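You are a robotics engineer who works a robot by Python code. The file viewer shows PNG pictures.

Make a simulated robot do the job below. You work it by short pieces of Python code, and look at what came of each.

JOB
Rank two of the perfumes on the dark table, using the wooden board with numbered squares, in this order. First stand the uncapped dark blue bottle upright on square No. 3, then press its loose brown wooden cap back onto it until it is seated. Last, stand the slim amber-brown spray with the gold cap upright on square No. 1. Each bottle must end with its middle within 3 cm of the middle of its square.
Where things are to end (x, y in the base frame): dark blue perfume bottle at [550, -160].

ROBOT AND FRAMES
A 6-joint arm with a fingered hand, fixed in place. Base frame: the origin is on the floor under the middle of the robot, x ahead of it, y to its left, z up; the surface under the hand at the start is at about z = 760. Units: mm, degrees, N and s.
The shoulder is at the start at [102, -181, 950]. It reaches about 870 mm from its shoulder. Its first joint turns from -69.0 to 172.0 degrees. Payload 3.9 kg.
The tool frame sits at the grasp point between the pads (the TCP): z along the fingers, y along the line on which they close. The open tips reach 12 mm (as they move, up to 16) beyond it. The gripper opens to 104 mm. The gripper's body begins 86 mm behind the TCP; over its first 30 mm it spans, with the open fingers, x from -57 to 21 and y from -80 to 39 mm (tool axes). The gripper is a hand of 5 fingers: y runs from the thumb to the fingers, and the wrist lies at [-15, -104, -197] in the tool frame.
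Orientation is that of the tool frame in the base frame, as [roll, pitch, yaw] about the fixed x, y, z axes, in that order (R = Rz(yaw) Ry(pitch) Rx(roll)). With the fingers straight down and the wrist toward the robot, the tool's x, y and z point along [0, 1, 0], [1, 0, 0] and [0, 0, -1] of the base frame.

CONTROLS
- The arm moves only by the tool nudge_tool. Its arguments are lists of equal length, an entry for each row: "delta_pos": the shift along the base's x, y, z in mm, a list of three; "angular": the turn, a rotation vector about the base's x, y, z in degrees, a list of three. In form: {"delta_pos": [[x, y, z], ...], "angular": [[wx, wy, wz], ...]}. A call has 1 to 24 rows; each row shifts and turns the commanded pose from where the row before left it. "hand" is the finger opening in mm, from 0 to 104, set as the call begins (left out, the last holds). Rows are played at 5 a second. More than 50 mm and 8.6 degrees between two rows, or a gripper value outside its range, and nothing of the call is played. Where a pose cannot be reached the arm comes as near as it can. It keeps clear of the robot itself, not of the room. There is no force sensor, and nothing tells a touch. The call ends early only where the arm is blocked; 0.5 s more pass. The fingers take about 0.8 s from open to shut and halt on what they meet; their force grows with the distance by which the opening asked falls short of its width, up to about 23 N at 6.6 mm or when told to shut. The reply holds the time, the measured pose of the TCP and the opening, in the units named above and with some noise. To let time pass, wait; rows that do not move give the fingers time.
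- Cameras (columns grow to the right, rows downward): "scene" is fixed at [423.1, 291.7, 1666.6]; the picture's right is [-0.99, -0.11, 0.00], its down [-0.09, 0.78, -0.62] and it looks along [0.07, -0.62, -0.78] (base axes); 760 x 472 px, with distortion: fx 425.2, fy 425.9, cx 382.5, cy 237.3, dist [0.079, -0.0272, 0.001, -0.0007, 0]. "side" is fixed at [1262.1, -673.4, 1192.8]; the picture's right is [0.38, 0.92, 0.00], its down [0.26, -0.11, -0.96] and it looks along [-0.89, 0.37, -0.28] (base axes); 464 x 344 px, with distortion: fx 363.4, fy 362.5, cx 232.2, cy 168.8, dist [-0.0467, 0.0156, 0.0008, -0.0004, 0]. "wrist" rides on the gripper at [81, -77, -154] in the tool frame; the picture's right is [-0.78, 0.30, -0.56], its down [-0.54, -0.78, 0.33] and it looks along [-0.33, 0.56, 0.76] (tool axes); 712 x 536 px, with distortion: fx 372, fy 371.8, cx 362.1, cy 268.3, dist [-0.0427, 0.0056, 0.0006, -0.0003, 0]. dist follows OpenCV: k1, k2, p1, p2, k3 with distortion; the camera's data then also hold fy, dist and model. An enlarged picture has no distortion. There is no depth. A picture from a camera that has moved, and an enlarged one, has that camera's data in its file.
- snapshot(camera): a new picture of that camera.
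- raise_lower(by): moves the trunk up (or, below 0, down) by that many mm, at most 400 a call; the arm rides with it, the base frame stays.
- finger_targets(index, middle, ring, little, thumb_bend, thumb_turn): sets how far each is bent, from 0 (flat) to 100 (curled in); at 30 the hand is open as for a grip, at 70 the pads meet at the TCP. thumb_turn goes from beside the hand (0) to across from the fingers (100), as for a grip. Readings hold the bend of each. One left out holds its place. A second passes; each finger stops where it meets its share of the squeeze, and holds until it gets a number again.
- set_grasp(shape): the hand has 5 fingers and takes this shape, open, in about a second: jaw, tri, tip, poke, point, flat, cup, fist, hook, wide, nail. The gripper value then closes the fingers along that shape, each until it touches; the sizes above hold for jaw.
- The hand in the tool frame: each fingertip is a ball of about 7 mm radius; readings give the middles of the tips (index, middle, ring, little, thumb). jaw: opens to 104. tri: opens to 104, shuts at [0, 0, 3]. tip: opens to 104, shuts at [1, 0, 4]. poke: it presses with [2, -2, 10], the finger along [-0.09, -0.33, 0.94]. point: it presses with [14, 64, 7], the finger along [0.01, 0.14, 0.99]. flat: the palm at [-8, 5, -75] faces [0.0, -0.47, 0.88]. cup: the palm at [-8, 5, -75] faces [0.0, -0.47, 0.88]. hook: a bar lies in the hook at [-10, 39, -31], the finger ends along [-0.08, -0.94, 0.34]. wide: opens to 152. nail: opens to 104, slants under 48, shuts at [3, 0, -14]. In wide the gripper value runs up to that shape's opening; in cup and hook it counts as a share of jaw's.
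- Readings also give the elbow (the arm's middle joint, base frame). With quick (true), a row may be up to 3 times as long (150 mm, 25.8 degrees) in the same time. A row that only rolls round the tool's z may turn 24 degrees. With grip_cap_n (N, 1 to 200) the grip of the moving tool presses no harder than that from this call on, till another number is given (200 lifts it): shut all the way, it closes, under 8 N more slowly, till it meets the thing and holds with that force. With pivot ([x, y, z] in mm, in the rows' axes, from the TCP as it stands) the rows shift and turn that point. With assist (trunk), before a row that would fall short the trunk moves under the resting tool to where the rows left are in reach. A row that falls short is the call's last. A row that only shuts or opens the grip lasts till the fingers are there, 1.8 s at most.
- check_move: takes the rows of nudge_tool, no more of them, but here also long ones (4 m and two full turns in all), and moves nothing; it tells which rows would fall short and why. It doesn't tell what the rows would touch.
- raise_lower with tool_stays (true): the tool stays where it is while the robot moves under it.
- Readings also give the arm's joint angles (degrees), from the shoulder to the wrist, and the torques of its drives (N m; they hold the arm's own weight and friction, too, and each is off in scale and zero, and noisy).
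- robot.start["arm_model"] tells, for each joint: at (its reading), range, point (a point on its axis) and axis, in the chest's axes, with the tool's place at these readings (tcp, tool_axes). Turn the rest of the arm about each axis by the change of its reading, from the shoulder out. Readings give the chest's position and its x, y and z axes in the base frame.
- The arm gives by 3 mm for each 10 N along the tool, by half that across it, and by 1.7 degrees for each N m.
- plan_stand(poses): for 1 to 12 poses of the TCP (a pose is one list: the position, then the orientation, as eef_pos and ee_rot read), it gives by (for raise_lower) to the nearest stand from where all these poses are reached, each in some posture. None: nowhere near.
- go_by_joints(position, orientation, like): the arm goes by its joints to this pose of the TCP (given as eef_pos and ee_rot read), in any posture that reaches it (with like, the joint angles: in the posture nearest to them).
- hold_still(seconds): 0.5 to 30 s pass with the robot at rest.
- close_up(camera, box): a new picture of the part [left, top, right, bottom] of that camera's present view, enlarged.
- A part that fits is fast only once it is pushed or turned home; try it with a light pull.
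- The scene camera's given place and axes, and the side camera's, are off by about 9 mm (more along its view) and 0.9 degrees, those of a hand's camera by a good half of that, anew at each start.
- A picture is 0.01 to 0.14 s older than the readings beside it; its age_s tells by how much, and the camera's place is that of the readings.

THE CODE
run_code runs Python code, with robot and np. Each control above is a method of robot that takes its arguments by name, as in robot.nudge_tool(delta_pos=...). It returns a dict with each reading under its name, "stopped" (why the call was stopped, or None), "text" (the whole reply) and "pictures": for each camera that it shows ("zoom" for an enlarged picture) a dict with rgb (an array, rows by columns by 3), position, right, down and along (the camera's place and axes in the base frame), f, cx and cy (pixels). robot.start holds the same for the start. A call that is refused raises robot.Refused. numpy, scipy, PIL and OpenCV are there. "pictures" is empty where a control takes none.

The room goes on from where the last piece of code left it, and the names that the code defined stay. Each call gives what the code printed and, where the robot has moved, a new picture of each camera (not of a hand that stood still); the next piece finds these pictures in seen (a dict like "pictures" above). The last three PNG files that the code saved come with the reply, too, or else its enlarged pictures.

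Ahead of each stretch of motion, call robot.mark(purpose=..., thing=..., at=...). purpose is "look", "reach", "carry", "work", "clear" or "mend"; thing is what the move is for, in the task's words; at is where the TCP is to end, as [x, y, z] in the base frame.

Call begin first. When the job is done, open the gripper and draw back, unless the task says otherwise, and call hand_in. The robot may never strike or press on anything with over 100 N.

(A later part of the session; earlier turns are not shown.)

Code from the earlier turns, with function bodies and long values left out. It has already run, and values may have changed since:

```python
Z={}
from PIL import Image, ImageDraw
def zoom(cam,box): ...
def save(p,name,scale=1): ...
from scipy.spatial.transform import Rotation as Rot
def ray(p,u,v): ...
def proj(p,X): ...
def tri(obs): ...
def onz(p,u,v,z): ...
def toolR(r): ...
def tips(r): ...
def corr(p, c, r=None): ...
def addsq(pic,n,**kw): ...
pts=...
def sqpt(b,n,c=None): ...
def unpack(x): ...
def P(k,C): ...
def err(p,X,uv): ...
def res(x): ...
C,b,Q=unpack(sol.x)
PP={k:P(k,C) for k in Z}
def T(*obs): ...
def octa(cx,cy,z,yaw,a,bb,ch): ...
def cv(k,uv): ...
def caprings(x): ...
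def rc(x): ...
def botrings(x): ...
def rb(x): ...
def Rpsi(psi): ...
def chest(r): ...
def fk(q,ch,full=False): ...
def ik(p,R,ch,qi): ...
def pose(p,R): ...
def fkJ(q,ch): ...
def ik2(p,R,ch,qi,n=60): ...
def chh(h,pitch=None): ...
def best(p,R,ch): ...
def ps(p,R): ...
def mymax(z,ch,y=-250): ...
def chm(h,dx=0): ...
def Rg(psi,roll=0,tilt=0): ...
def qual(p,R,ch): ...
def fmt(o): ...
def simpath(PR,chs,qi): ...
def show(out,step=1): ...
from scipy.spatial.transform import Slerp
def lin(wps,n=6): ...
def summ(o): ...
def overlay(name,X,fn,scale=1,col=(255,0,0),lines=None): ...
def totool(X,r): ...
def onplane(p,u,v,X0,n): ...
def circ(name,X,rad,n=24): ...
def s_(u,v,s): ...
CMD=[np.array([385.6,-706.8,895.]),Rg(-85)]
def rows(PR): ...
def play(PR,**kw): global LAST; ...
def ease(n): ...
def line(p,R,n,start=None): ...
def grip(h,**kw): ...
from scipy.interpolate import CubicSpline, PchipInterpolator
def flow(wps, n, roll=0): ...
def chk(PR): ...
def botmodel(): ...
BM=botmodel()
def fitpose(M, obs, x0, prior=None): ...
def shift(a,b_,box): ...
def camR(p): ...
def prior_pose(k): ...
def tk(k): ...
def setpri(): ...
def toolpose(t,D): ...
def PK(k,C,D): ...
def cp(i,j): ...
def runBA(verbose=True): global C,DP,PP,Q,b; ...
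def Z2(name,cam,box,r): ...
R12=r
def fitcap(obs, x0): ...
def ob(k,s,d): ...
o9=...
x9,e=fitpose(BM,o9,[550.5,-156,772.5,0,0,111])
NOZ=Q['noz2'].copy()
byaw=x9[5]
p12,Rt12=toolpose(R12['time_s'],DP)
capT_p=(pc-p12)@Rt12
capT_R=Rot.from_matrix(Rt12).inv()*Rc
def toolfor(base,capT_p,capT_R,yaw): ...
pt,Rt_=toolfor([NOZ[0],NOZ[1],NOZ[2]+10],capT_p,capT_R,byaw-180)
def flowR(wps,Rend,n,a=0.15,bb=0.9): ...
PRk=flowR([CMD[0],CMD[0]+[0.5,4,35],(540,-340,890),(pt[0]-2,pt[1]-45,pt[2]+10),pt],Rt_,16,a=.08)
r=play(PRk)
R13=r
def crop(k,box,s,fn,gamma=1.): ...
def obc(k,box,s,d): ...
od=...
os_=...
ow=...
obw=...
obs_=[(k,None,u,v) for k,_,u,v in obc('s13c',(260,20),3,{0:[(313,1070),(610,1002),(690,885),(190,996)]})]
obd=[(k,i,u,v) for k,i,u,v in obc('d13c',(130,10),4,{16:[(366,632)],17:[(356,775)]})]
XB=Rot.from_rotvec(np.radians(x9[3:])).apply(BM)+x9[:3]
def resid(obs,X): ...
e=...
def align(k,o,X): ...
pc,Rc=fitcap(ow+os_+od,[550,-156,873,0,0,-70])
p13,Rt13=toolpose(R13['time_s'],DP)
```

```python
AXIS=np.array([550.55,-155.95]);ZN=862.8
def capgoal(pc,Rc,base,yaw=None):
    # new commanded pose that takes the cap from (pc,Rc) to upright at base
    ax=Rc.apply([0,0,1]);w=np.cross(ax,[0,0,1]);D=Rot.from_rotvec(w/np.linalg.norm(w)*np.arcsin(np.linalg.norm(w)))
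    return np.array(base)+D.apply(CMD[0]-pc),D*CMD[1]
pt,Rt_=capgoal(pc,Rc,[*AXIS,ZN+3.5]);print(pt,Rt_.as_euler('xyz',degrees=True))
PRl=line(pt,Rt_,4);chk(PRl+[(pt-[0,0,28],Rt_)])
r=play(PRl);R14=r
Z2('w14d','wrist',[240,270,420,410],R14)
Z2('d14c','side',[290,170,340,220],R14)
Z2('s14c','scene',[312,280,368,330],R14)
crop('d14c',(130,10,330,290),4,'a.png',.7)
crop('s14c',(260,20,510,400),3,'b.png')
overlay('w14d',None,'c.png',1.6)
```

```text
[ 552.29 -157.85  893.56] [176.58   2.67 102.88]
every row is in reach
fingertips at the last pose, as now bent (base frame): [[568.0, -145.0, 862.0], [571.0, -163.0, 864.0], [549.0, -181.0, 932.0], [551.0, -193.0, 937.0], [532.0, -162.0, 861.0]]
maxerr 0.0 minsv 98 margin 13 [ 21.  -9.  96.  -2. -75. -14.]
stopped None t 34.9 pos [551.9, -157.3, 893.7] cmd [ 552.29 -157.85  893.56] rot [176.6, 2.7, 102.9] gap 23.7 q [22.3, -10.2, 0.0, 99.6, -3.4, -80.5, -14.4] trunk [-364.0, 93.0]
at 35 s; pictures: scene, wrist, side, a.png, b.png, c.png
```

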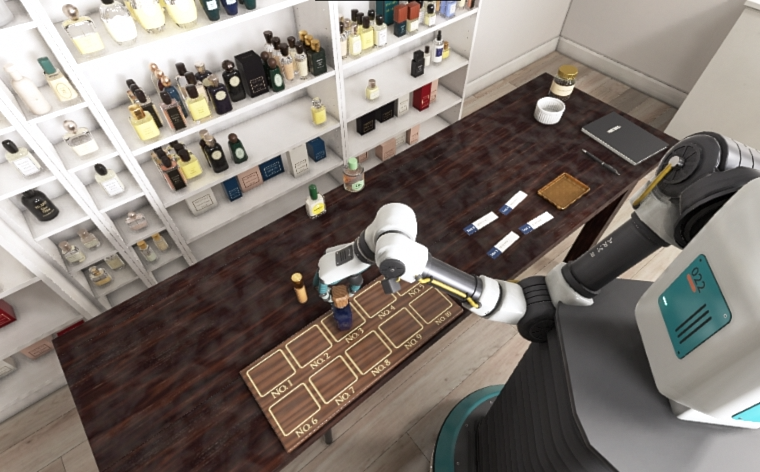

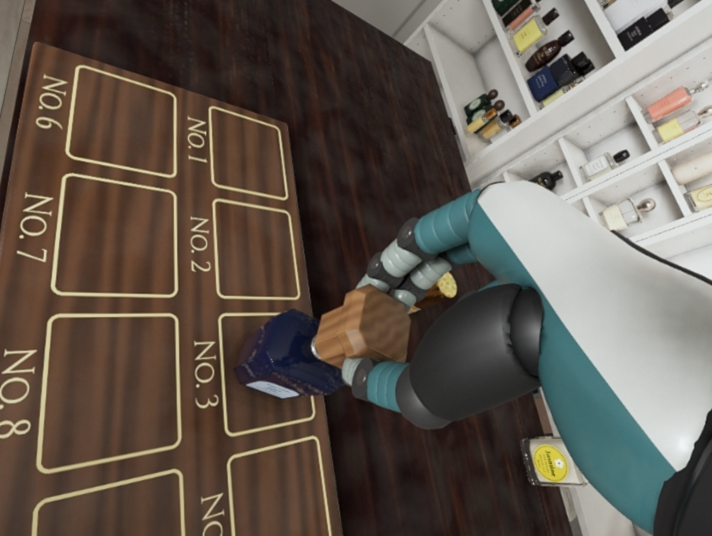

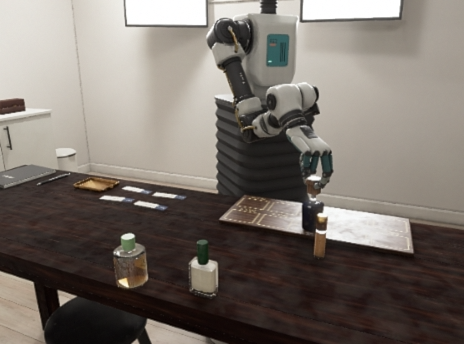

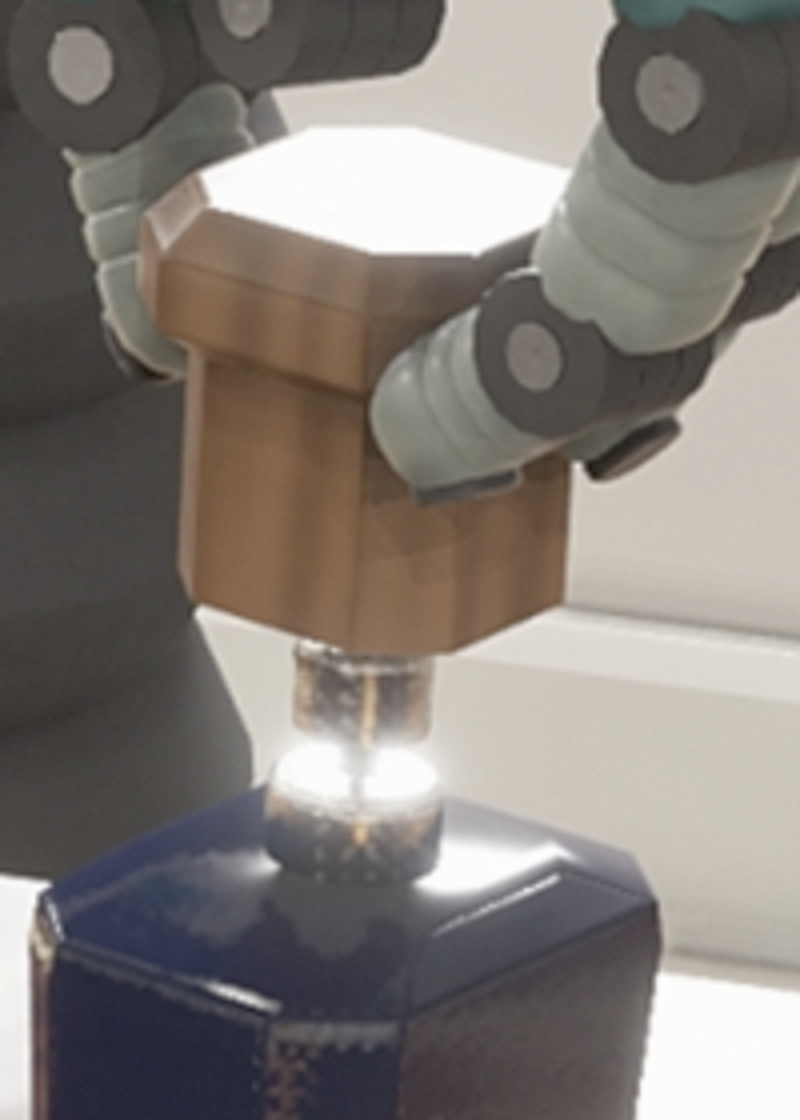

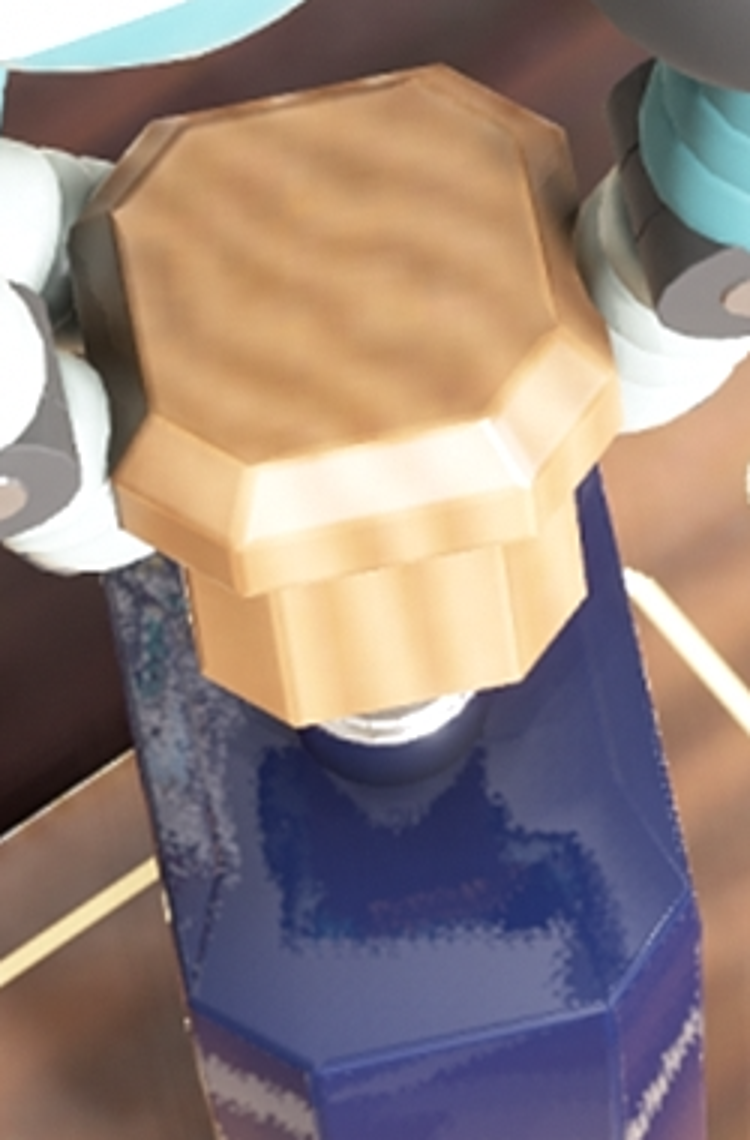

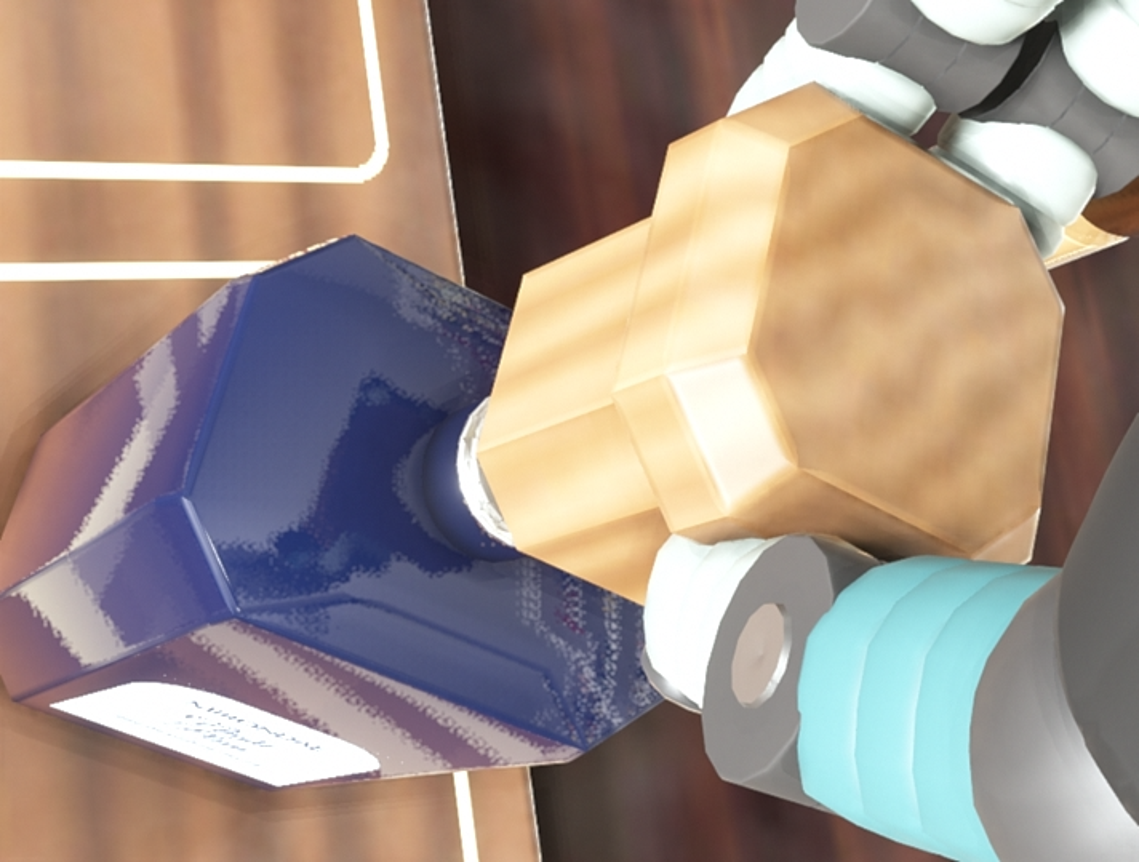

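```python
od=obc('d14c',(130,10),4,{0:[(194,602),(356,653),(455,651),(565,601),(180,565)],1:[(157,335),(366,394)],2:[(160,262),(368,318),(140,221)],3:[(206,208),(371,252),(473,254),(197,174),(314,127),(407,126)]})
os_=obc('s14c',(260,20),3,{0:[(202,675),(297,726),(521,680),(587,595)],1:[(121,528),(243,597),(537,535),(622,420)],2:[(115,482),(240,545),(532,486),(617,369)],3:[(151,412),(248,466),(492,417),(561,326),(116,212)]})
ow=ob('w14d',1.6,{0:[(524,274),(478,452),(520,550)],1:[(669,146),(614,393),(671,532)],2:[(723,119),(815,81),(668,374),(729,513),(1033,561)],3:[(789,146),(749,353),(799,467),(1042,505),(861,113)]})
obw=[('w14d',None,*s_(u,v,1.6)) for u,v in ((355,235),(251,275),(184,496),(236,614),(585,752),(15,701),(272,788))]
align('w14d',obw,XB);PP['s14c']=dict(PP['s13c']);PP['d14c']=dict(PP['d13c'])
print(Z['s14c']['cx'],Z['s13c']['cx'],Z['d14c']['cx'],Z['d13c']['cx'])
pc,Rc=fitcap(ow+os_+od,[550,-156,866,0,0,-70])
pw,Rw=fitcap(ow,[*pc,0,0,-70])
pf,Rf_=fitcap(os_+od,[*pc,0,0,-70])
print(XB[16],XB[17],R14['joint torques'])
```

```text
782.4 782.4 -342.0 -342.0
cap [ 550.1  -155.33  866.58    1.58    0.51  -70.11] rms 0.18 axis deg [ 0.51 -1.58]
cap [ 549.89 -155.5   867.16    1.      0.26  -70.45] rms 0.11 axis deg [ 0.26 -1.  ]
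cap [ 550.01 -155.22  866.56    1.73    0.59  -70.12] rms 0.19 axis deg [ 0.59 -1.73]
[ 550.71 -156.05  862.74] [ 550.62 -156.    848.16] [13.34, -2.04, 0.0, 6.84, -0.63, 0.74, 0.04]
at 35 s; pictures: none, as the robot has not moved
```

```python
AXIS=np.array([550.6,-156.0])
pt,Rt_=capgoal(pc,Rc,[*AXIS,864.0]);print(pt,Rt_.as_euler('xyz',degrees=True))
robot.mark(purpose='work',thing='brown wooden cap',at=[float(pt[0]),float(pt[1]),float(pt[2]-22)])
PRl=[(pt,Rt_)]+[(pt-[0,0,d],Rt_) for d in (3,7,11,14)]
r=play(PRl);R15=r;print(r['joint torques'])
def looks(n,r):
    Z2('w%dd'%n,'wrist',[240,270,420,410],r);Z2('d%dc'%n,'side',[290,170,340,220],r);Z2('s%dc'%n,'scene',[312,280,368,330],r)
    PP['s%dc'%n]=dict(PP['s13c']);PP['d%dc'%n]=dict(PP['d13c'])
    crop('d%dc'%n,(130,50,330,330),4,'a.png',.7);crop('s%dc'%n,(260,60,510,440),3,'b.png');overlay('w%dd'%n,None,'c.png',1.6)
looks(15,r)
```

```text
[ 552.55 -157.78  891.05] [176.43   4.32 102.87]
stopped None t 36.2 pos [551.7, -157.2, 877.8] cmd [ 552.55 -157.78  877.05] rot [176.7, 3.3, 102.9] gap 23.7 q [21.1, -10.4, 0.0, 97.9, -4.1, -77.6, -14.8] trunk [-364.0, 93.0]
[13.48, -1.71, -0.15, 6.54, -0.63, 0.84, 0.07]
at 36 s; pictures: scene, wrist, side, a.png, b.png, c.png
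```

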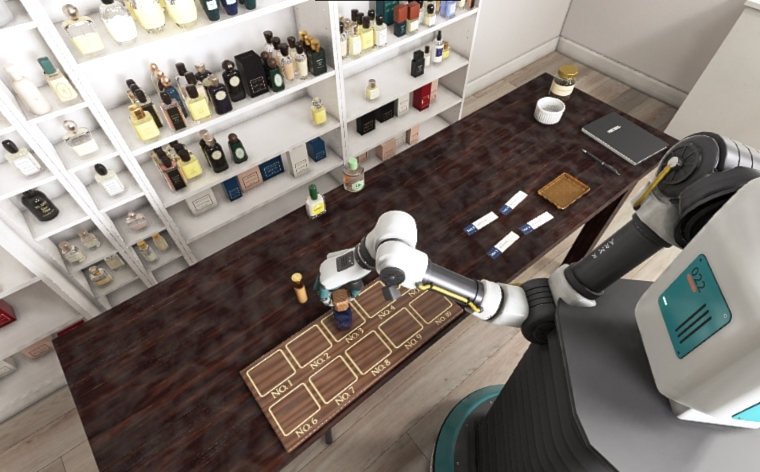

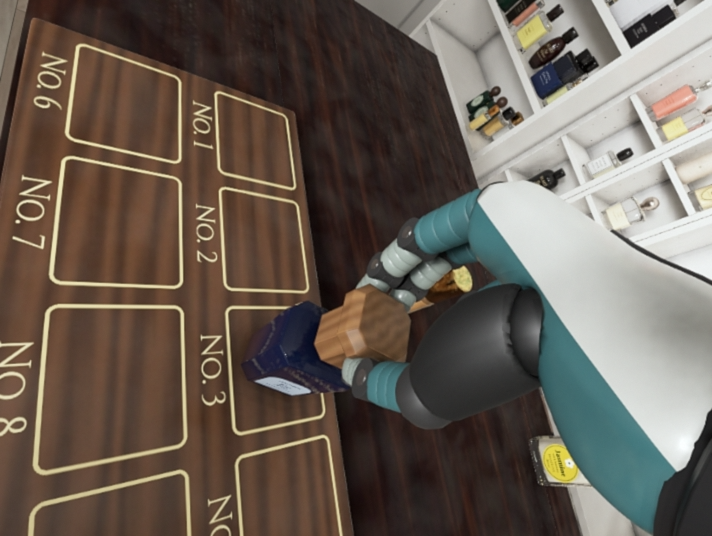

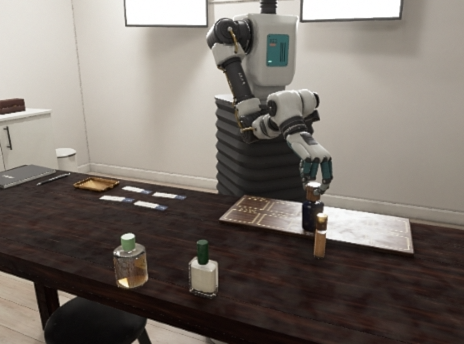

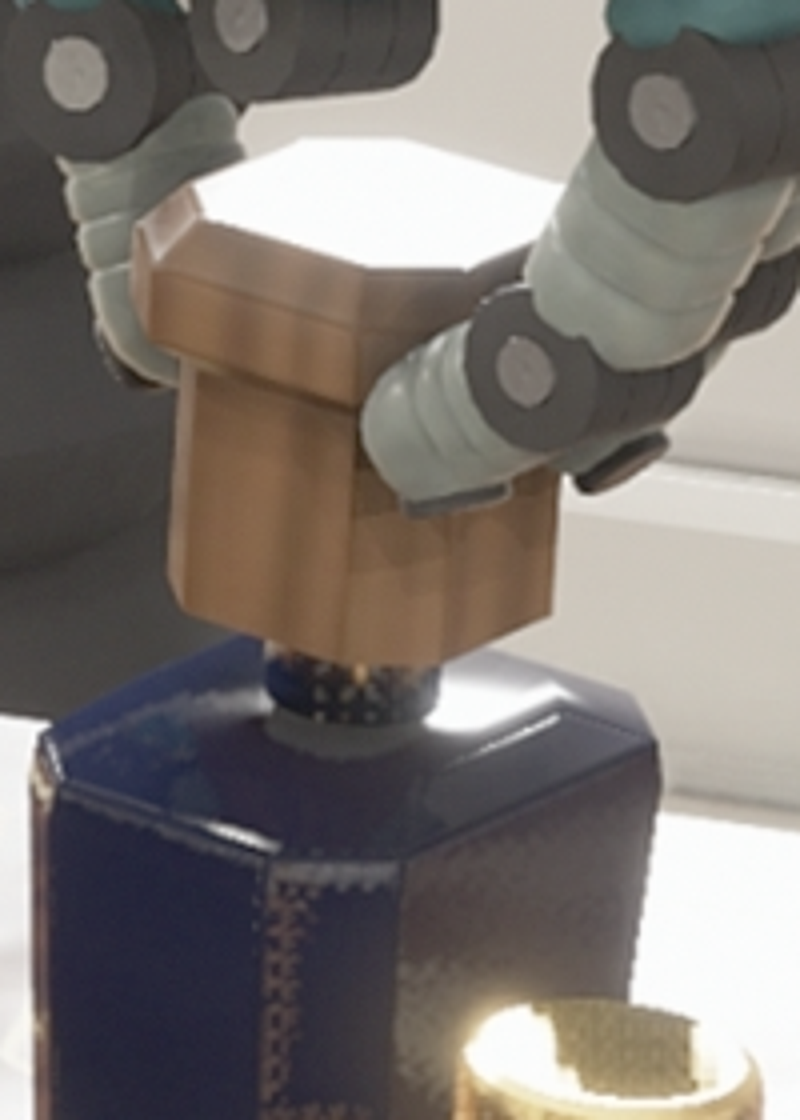

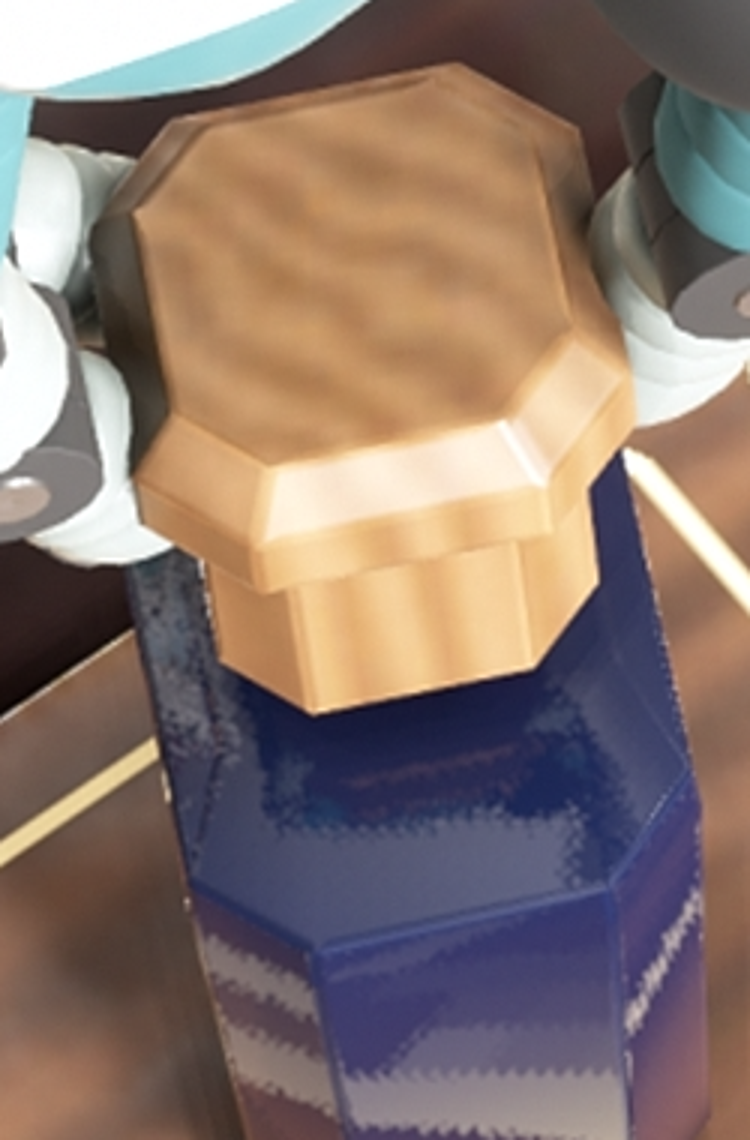

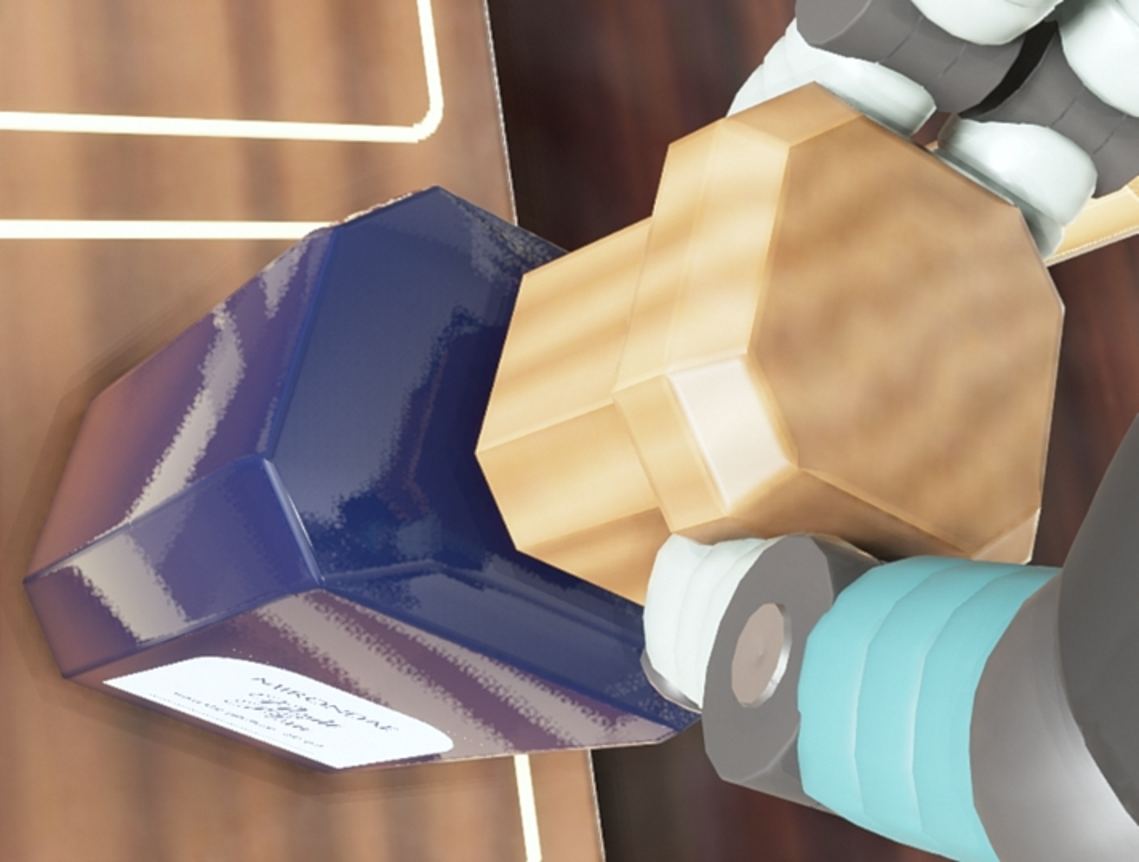

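```python
od=obc('d15c',(130,50),4,{0:[(184,612),(346,665),(443,664),(552,613),(168,573)],1:[(150,345),(357,405)],2:[(153,272),(359,330),(134,231)],3:[(200,218),(364,265),(467,267),(190,184),(308,138),(400,138)]})
os_=obc('s15c',(260,60),3,{0:[(220,663),(314,716),(537,669),(600,583)],1:[(140,523),(262,593),(552,531),(636,416)],2:[(135,478),(258,543),(548,483),(631,366)],3:[(170,411),(267,466),(508,418),(576,326),(136,210)]})
ow=ob('w15d',1.6,{0:[(524,274),(477,452),(520,550)],1:[(669,146),(614,393),(671,532)],2:[(723,119),(815,81),(668,374),(729,513),(1033,561)],3:[(789,146),(749,353),(799,467),(1042,505),(861,113)]})
obw=[('w15d',None,*s_(u,v,1.6)) for u,v in ((438,186),(332,228),(266,456),(321,586),(662,741),(24,581),(64,677),(336,770))]
align('w15d',obw,XB)
pc,Rc=fitcap(ow+os_+od,[550,-156,850,0,0,-70])
pw,Rw=fitcap(ow,[*pc,0,0,-70])
pf,Rf_=fitcap(os_+od,[*pc,0,0,-70])
print('collar base',onplane(PP['d15c'],(352+.5)/4-.5+130,(700+.5)/4-.5+50,[550.6,-156,0],np.array([.885,-.368,0])))
```

```text
cap [ 550.08 -155.2   850.41    1.02    0.45  -70.08] rms 0.22 axis deg [ 0.45 -1.02]
cap [ 549.9  -155.39  851.15    0.42    0.24  -70.52] rms 0.11 axis deg [ 0.24 -0.42]
cap [ 549.96 -155.12  850.29    1.06    0.41  -70.06] rms 0.18 axis deg [ 0.41 -1.06]
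collar base [ 550.69 -155.78  840.33]
at 36 s; pictures: none, as the robot has not moved
```

```python
p0=CMD[0].copy();Rt_=CMD[1]
PRl=[(p0+[.5,-.7,-d],Rt_) for d in (2.5,5.5,8.5,11,12.5)]
r=play(PRl);R16=r;print(R15['joint torques'],r['joint torques'],r['fingertips'])
looks(16,r)
```

```text
stopped None t 37.3 pos [552.8, -158.7, 868.7] cmd [ 553.05 -158.48  864.55] rot [176.4, 3.3, 103.0] gap 23.7 q [20.5, -10.1, 0.0, 96.8, -3.8, -75.8, -14.8] trunk [-364.0, 93.0]
[13.48, -1.71, -0.15, 6.54, -0.63, 0.84, 0.07] [11.61, -1.62, -0.05, 5.83, -0.58, 0.69, 0.02] [[9.5, 17.1, 4.1], [-9.5, 16.8, 3.9], [-25.2, -4.4, -65.9], [-37.3, -4.8, -70.1], [-0.4, -21.6, 2.5]]
at 37 s; pictures: scene, wrist, side, a.png, b.png, c.png
```

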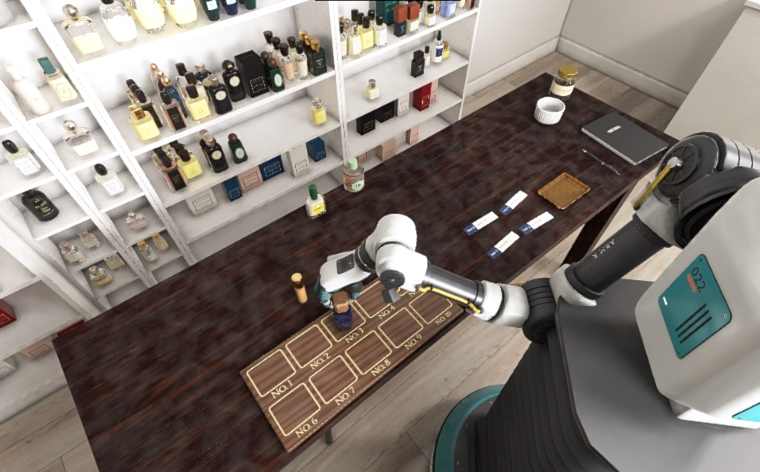

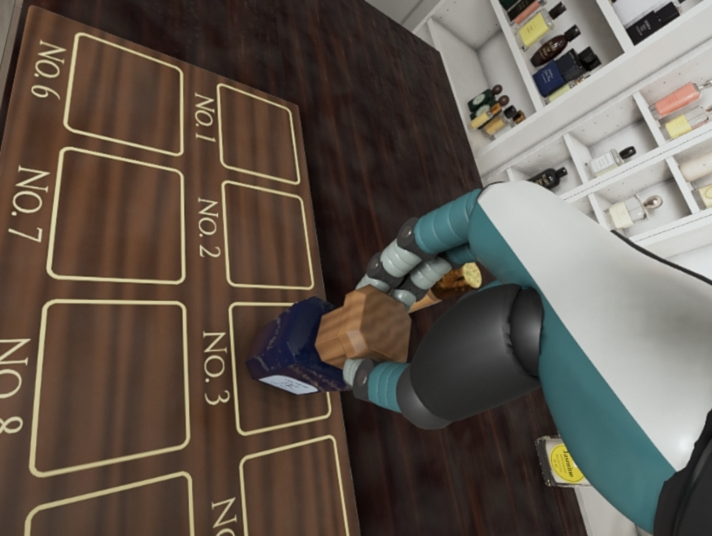

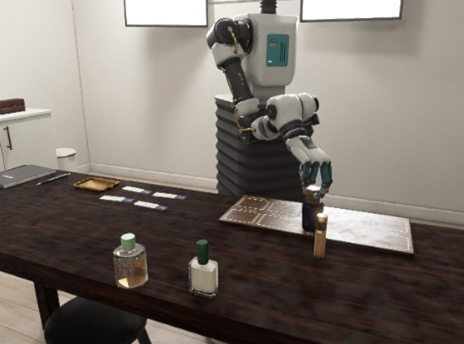

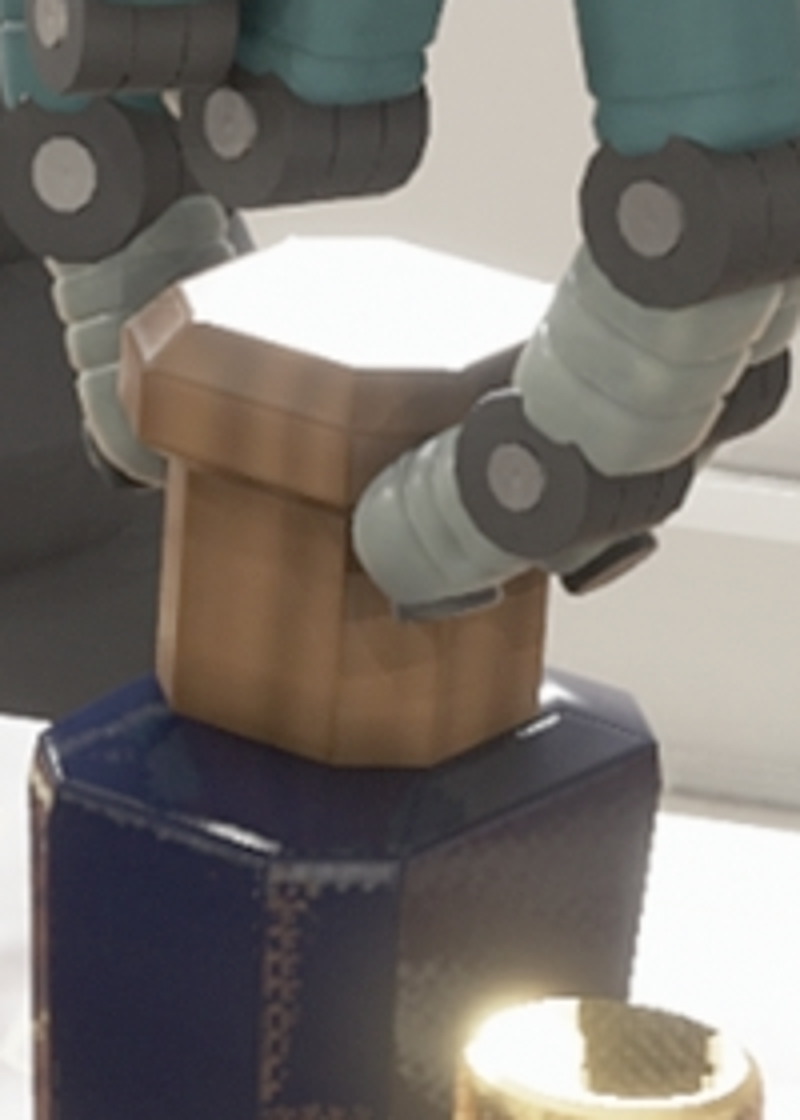

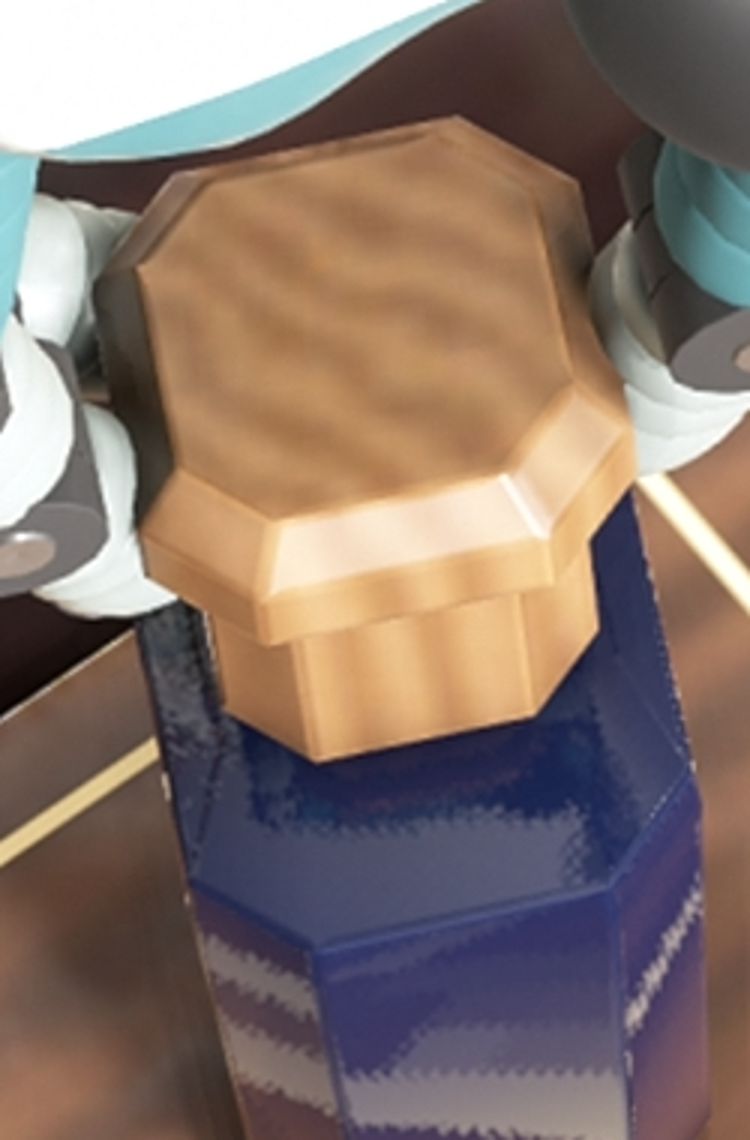

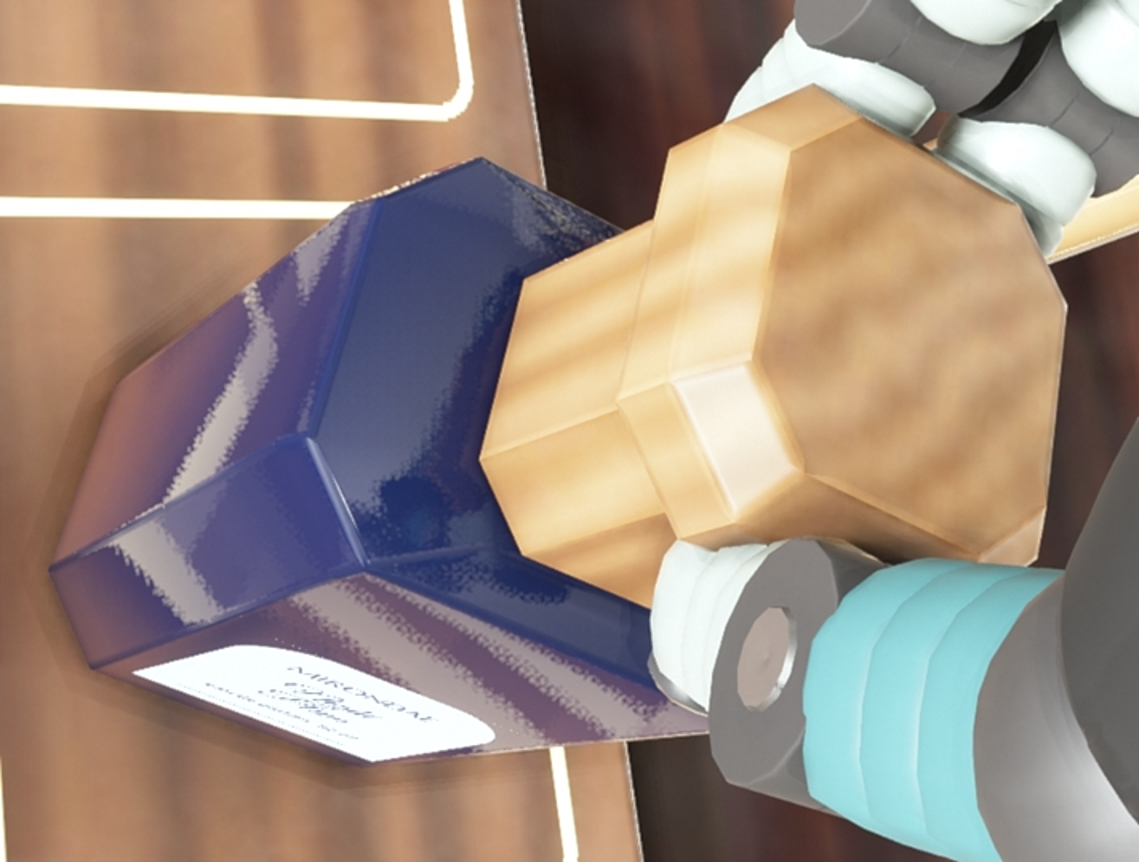

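```python
od=obc('d16c',(130,50),4,{0:[(172,711),(334,765),(431,766),(542,714),(157,675)],1:[(138,445),(345,507)],2:[(141,371),(347,432),(122,330)],3:[(190,319),(353,367),(456,371),(180,284),(296,237),(388,237)]})
os_=obc('s16c',(260,60),3,{0:[(224,710),(318,763),(537,715),(600,629)],1:[(146,574),(268,645),(554,582),(637,467)],2:[(141,531),(264,596),(550,536),(632,419)],3:[(175,465),(273,520),(510,472),(577,381),(140,263)]})
ow=ob('w16d',1.6,{0:[(526,278),(480,457),(523,554)],1:[(669,151),(617,401),(677,538)],2:[(724,123),(815,84),(672,381),(734,518),(1039,561)],3:[(790,151),(752,360),(805,473),(1045,506),(861,116)]})
obw=[('w16d',None,*s_(u,v,1.6)) for u,v in ((484,156),(378,198),(313,436),(368,570),(50,571),(91,667),(366,764))]
align('w16d',obw,XB)
pc,Rc=fitcap(ow+os_+od,[550,-156,842,0,0,-70])
pw,Rw=fitcap(ow,[*pc,0,0,-70])
pf,Rf_=fitcap(os_+od,[*pc,0,0,-70])
# collar foot from its near bottom edge in the side view and wrist view
def ringpts(c,r_,z,n=32):
    t=np.linspace(0,2*np.pi,n,endpoint=False);return np.c_[c[0]+r_*np.cos(t),c[1]+r_*np.sin(t),np.full(n,z)]
for z in (840,841,842,843):
    uv=proj(PP['d13c'],ringpts(AXIS,7.9,z));print(z,(uv[:,1].max()+.5-10)*4-.5,'(seen 884)',end=' ')
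    uv=proj(PP['s13c'],ringpts(AXIS,7.9,z));print((uv[:,1].max()+.5-20)*3-.5,'(seen 783)',end=' ')
    uv=proj(PP['w14d'],ringpts(AXIS,7.9,z));print((uv[:,0].min()+.5)*1.6-.5,'(seen ~418)')
```

```text
cap [ 550.64 -156.22  841.01    0.59    0.18  -69.84] rms 0.17 axis deg [ 0.18 -0.59]
cap [ 550.18 -155.99  841.84    0.38   -0.    -69.62] rms 0.12 axis deg [-0.   -0.38]
cap [ 550.59 -156.13  840.99    0.71    0.21  -70.  ] rms 0.17 axis deg [ 0.21 -0.71]
840 897.1230989632057 (seen 884) 792.7815245421693 (seen 783) 414.7862853572972 (seen ~418)
841 886.7356044770258 (seen 884) 786.4848186250073 (seen 783) 419.98286801428316 (seen ~418)
842 876.341349612835 (seen 884) 780.1774841509148 (seen 783) 425.2136148276729 (seen ~418)
843 865.9403277688117 (seen 884) 773.8594941863704 (seen 783) 430.4788638193179 (seen ~418)
at 37 s; pictures: none, as the robot has not moved
```

```python
p0=CMD[0].copy()
r=play([(p0+[0,0,-d],Rt_) for d in (2,4)]);R17=r;print(R16['joint torques'],r['joint torques'],r['fingertips'])
looks(17,r)
print('side shift of cap',shift(Z['d16c']['rgb'],Z['d17c']['rgb'],(160,105,215,245)),'bottle',shift(Z['d16c']['rgb'],Z['d17c']['rgb'],(135,245,240,320)))
print('scene shift of cap',shift(Z['s16c']['rgb'],Z['s17c']['rgb'],(320,190,460,320)),'in hand',shift(Z['w16d']['rgb'],Z['w17d']['rgb'],(390,60,640,330)))
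```

```text
stopped None t 38.2 pos [551.8, -157.8, 866.7] cmd [ 553.05 -158.48  860.55] rot [176.3, 3.4, 102.7] gap 23.9 q [20.4, -10.1, 0.0, 96.5, -3.8, -75.2, -14.7] trunk [-364.0, 93.0]
[11.61, -1.62, -0.05, 5.83, -0.58, 0.69, 0.02] [9.62, -1.83, -0.03, 4.3, -0.48, 0.13, -0.03] [[9.1, 17.2, 3.4], [-9.5, 16.8, 3.9], [-25.2, -4.4, -65.9], [-37.3, -4.8, -70.1], [-1.0, -20.4, 2.9]]
side shift of cap (0, 0, 0.99) bottle (0, 0, 1.0)
scene shift of cap (2, -1, 0.99) in hand (5, 0, 0.98)
at 38 s; pictures: scene, wrist, side, a.png, b.png, c.png
```

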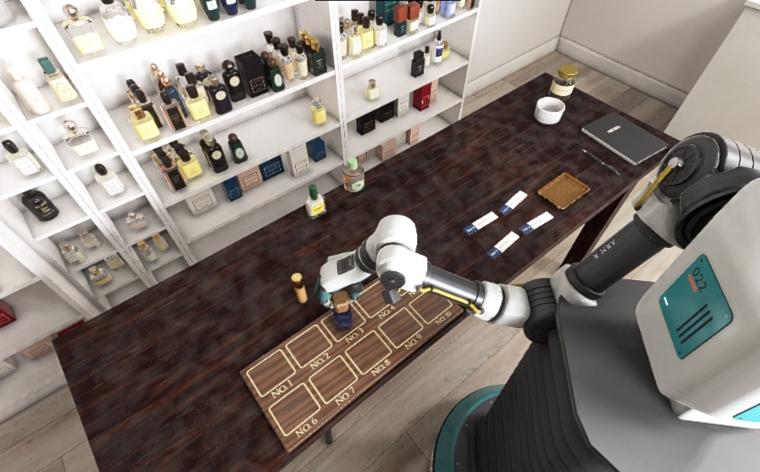

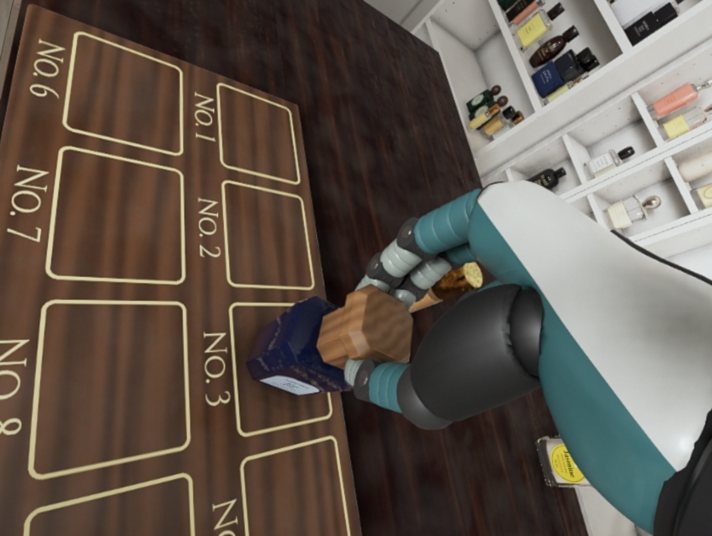

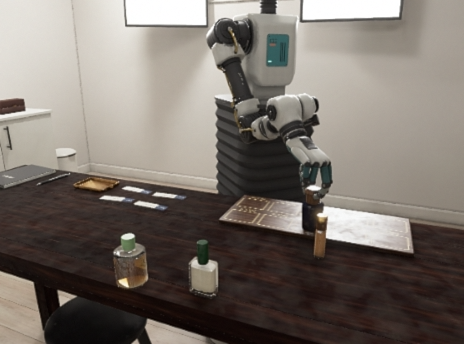

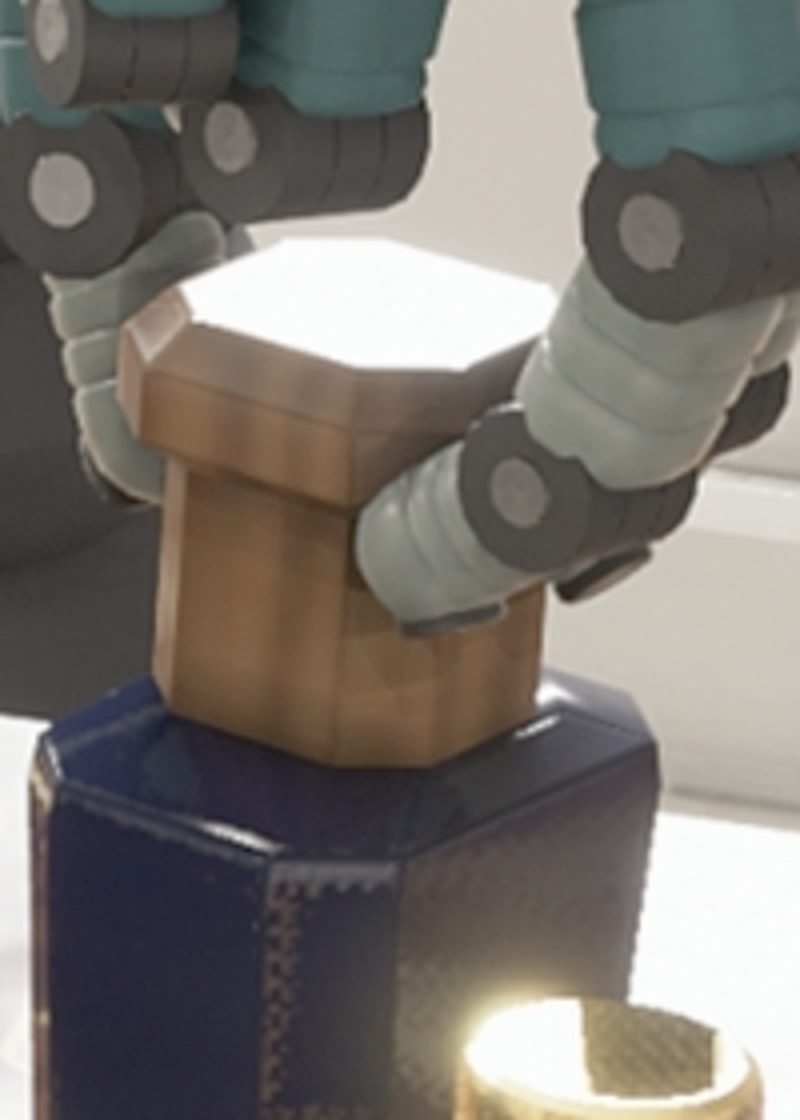

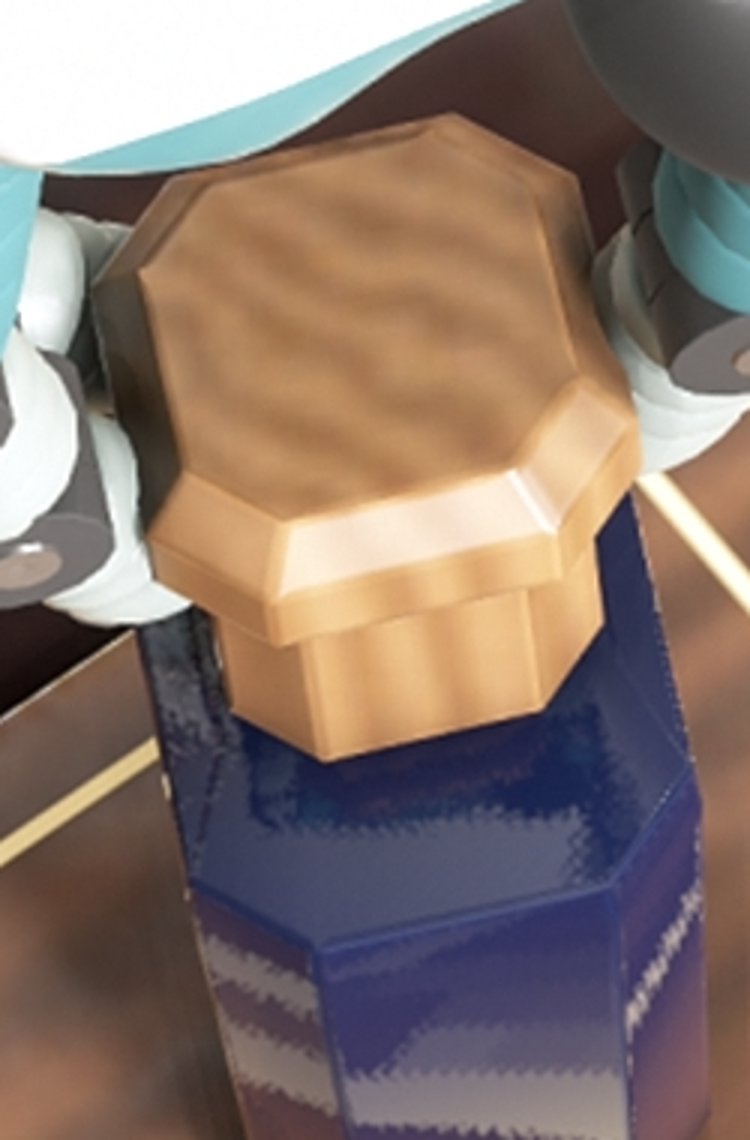

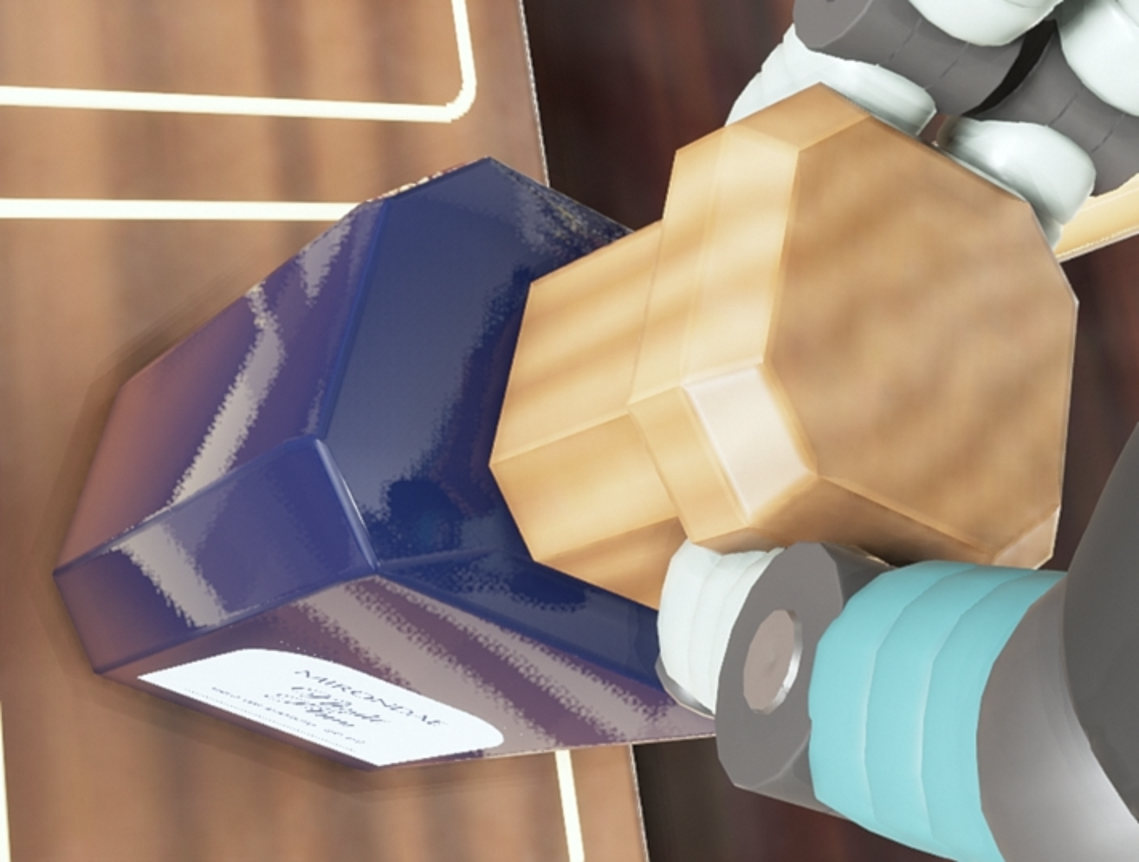

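```python
p0=CMD[0].copy()
r=play([(np.r_[p0[:2],z],Rt_) for z in (864.5,868,870.5)]);R18=r;print(r['joint torques'])
looks(18,r)
print('side shift of cap',shift(Z['d17c']['rgb'],Z['d18c']['rgb'],(160,105,215,225)),'bottle',shift(Z['d17c']['rgb'],Z['d18c']['rgb'],(135,245,240,320)))
```

```text
stopped None t 39.2 pos [551.1, -158.2, 871.5] cmd [ 553.05 -158.48  870.5 ] rot [176.6, 3.3, 102.9] gap 23.7 q [20.7, -10.2, 0.0, 97.4, -3.9, -76.5, -14.8] trunk [-364.0, 93.0]
[13.17, -2.8, -0.2, 7.15, -0.64, 0.63, 0.06]
side shift of cap (-1, -11, 0.98) bottle (0, 0, 0.98)
at 39 s; pictures: scene, wrist, side, a.png, b.png, c.png
```

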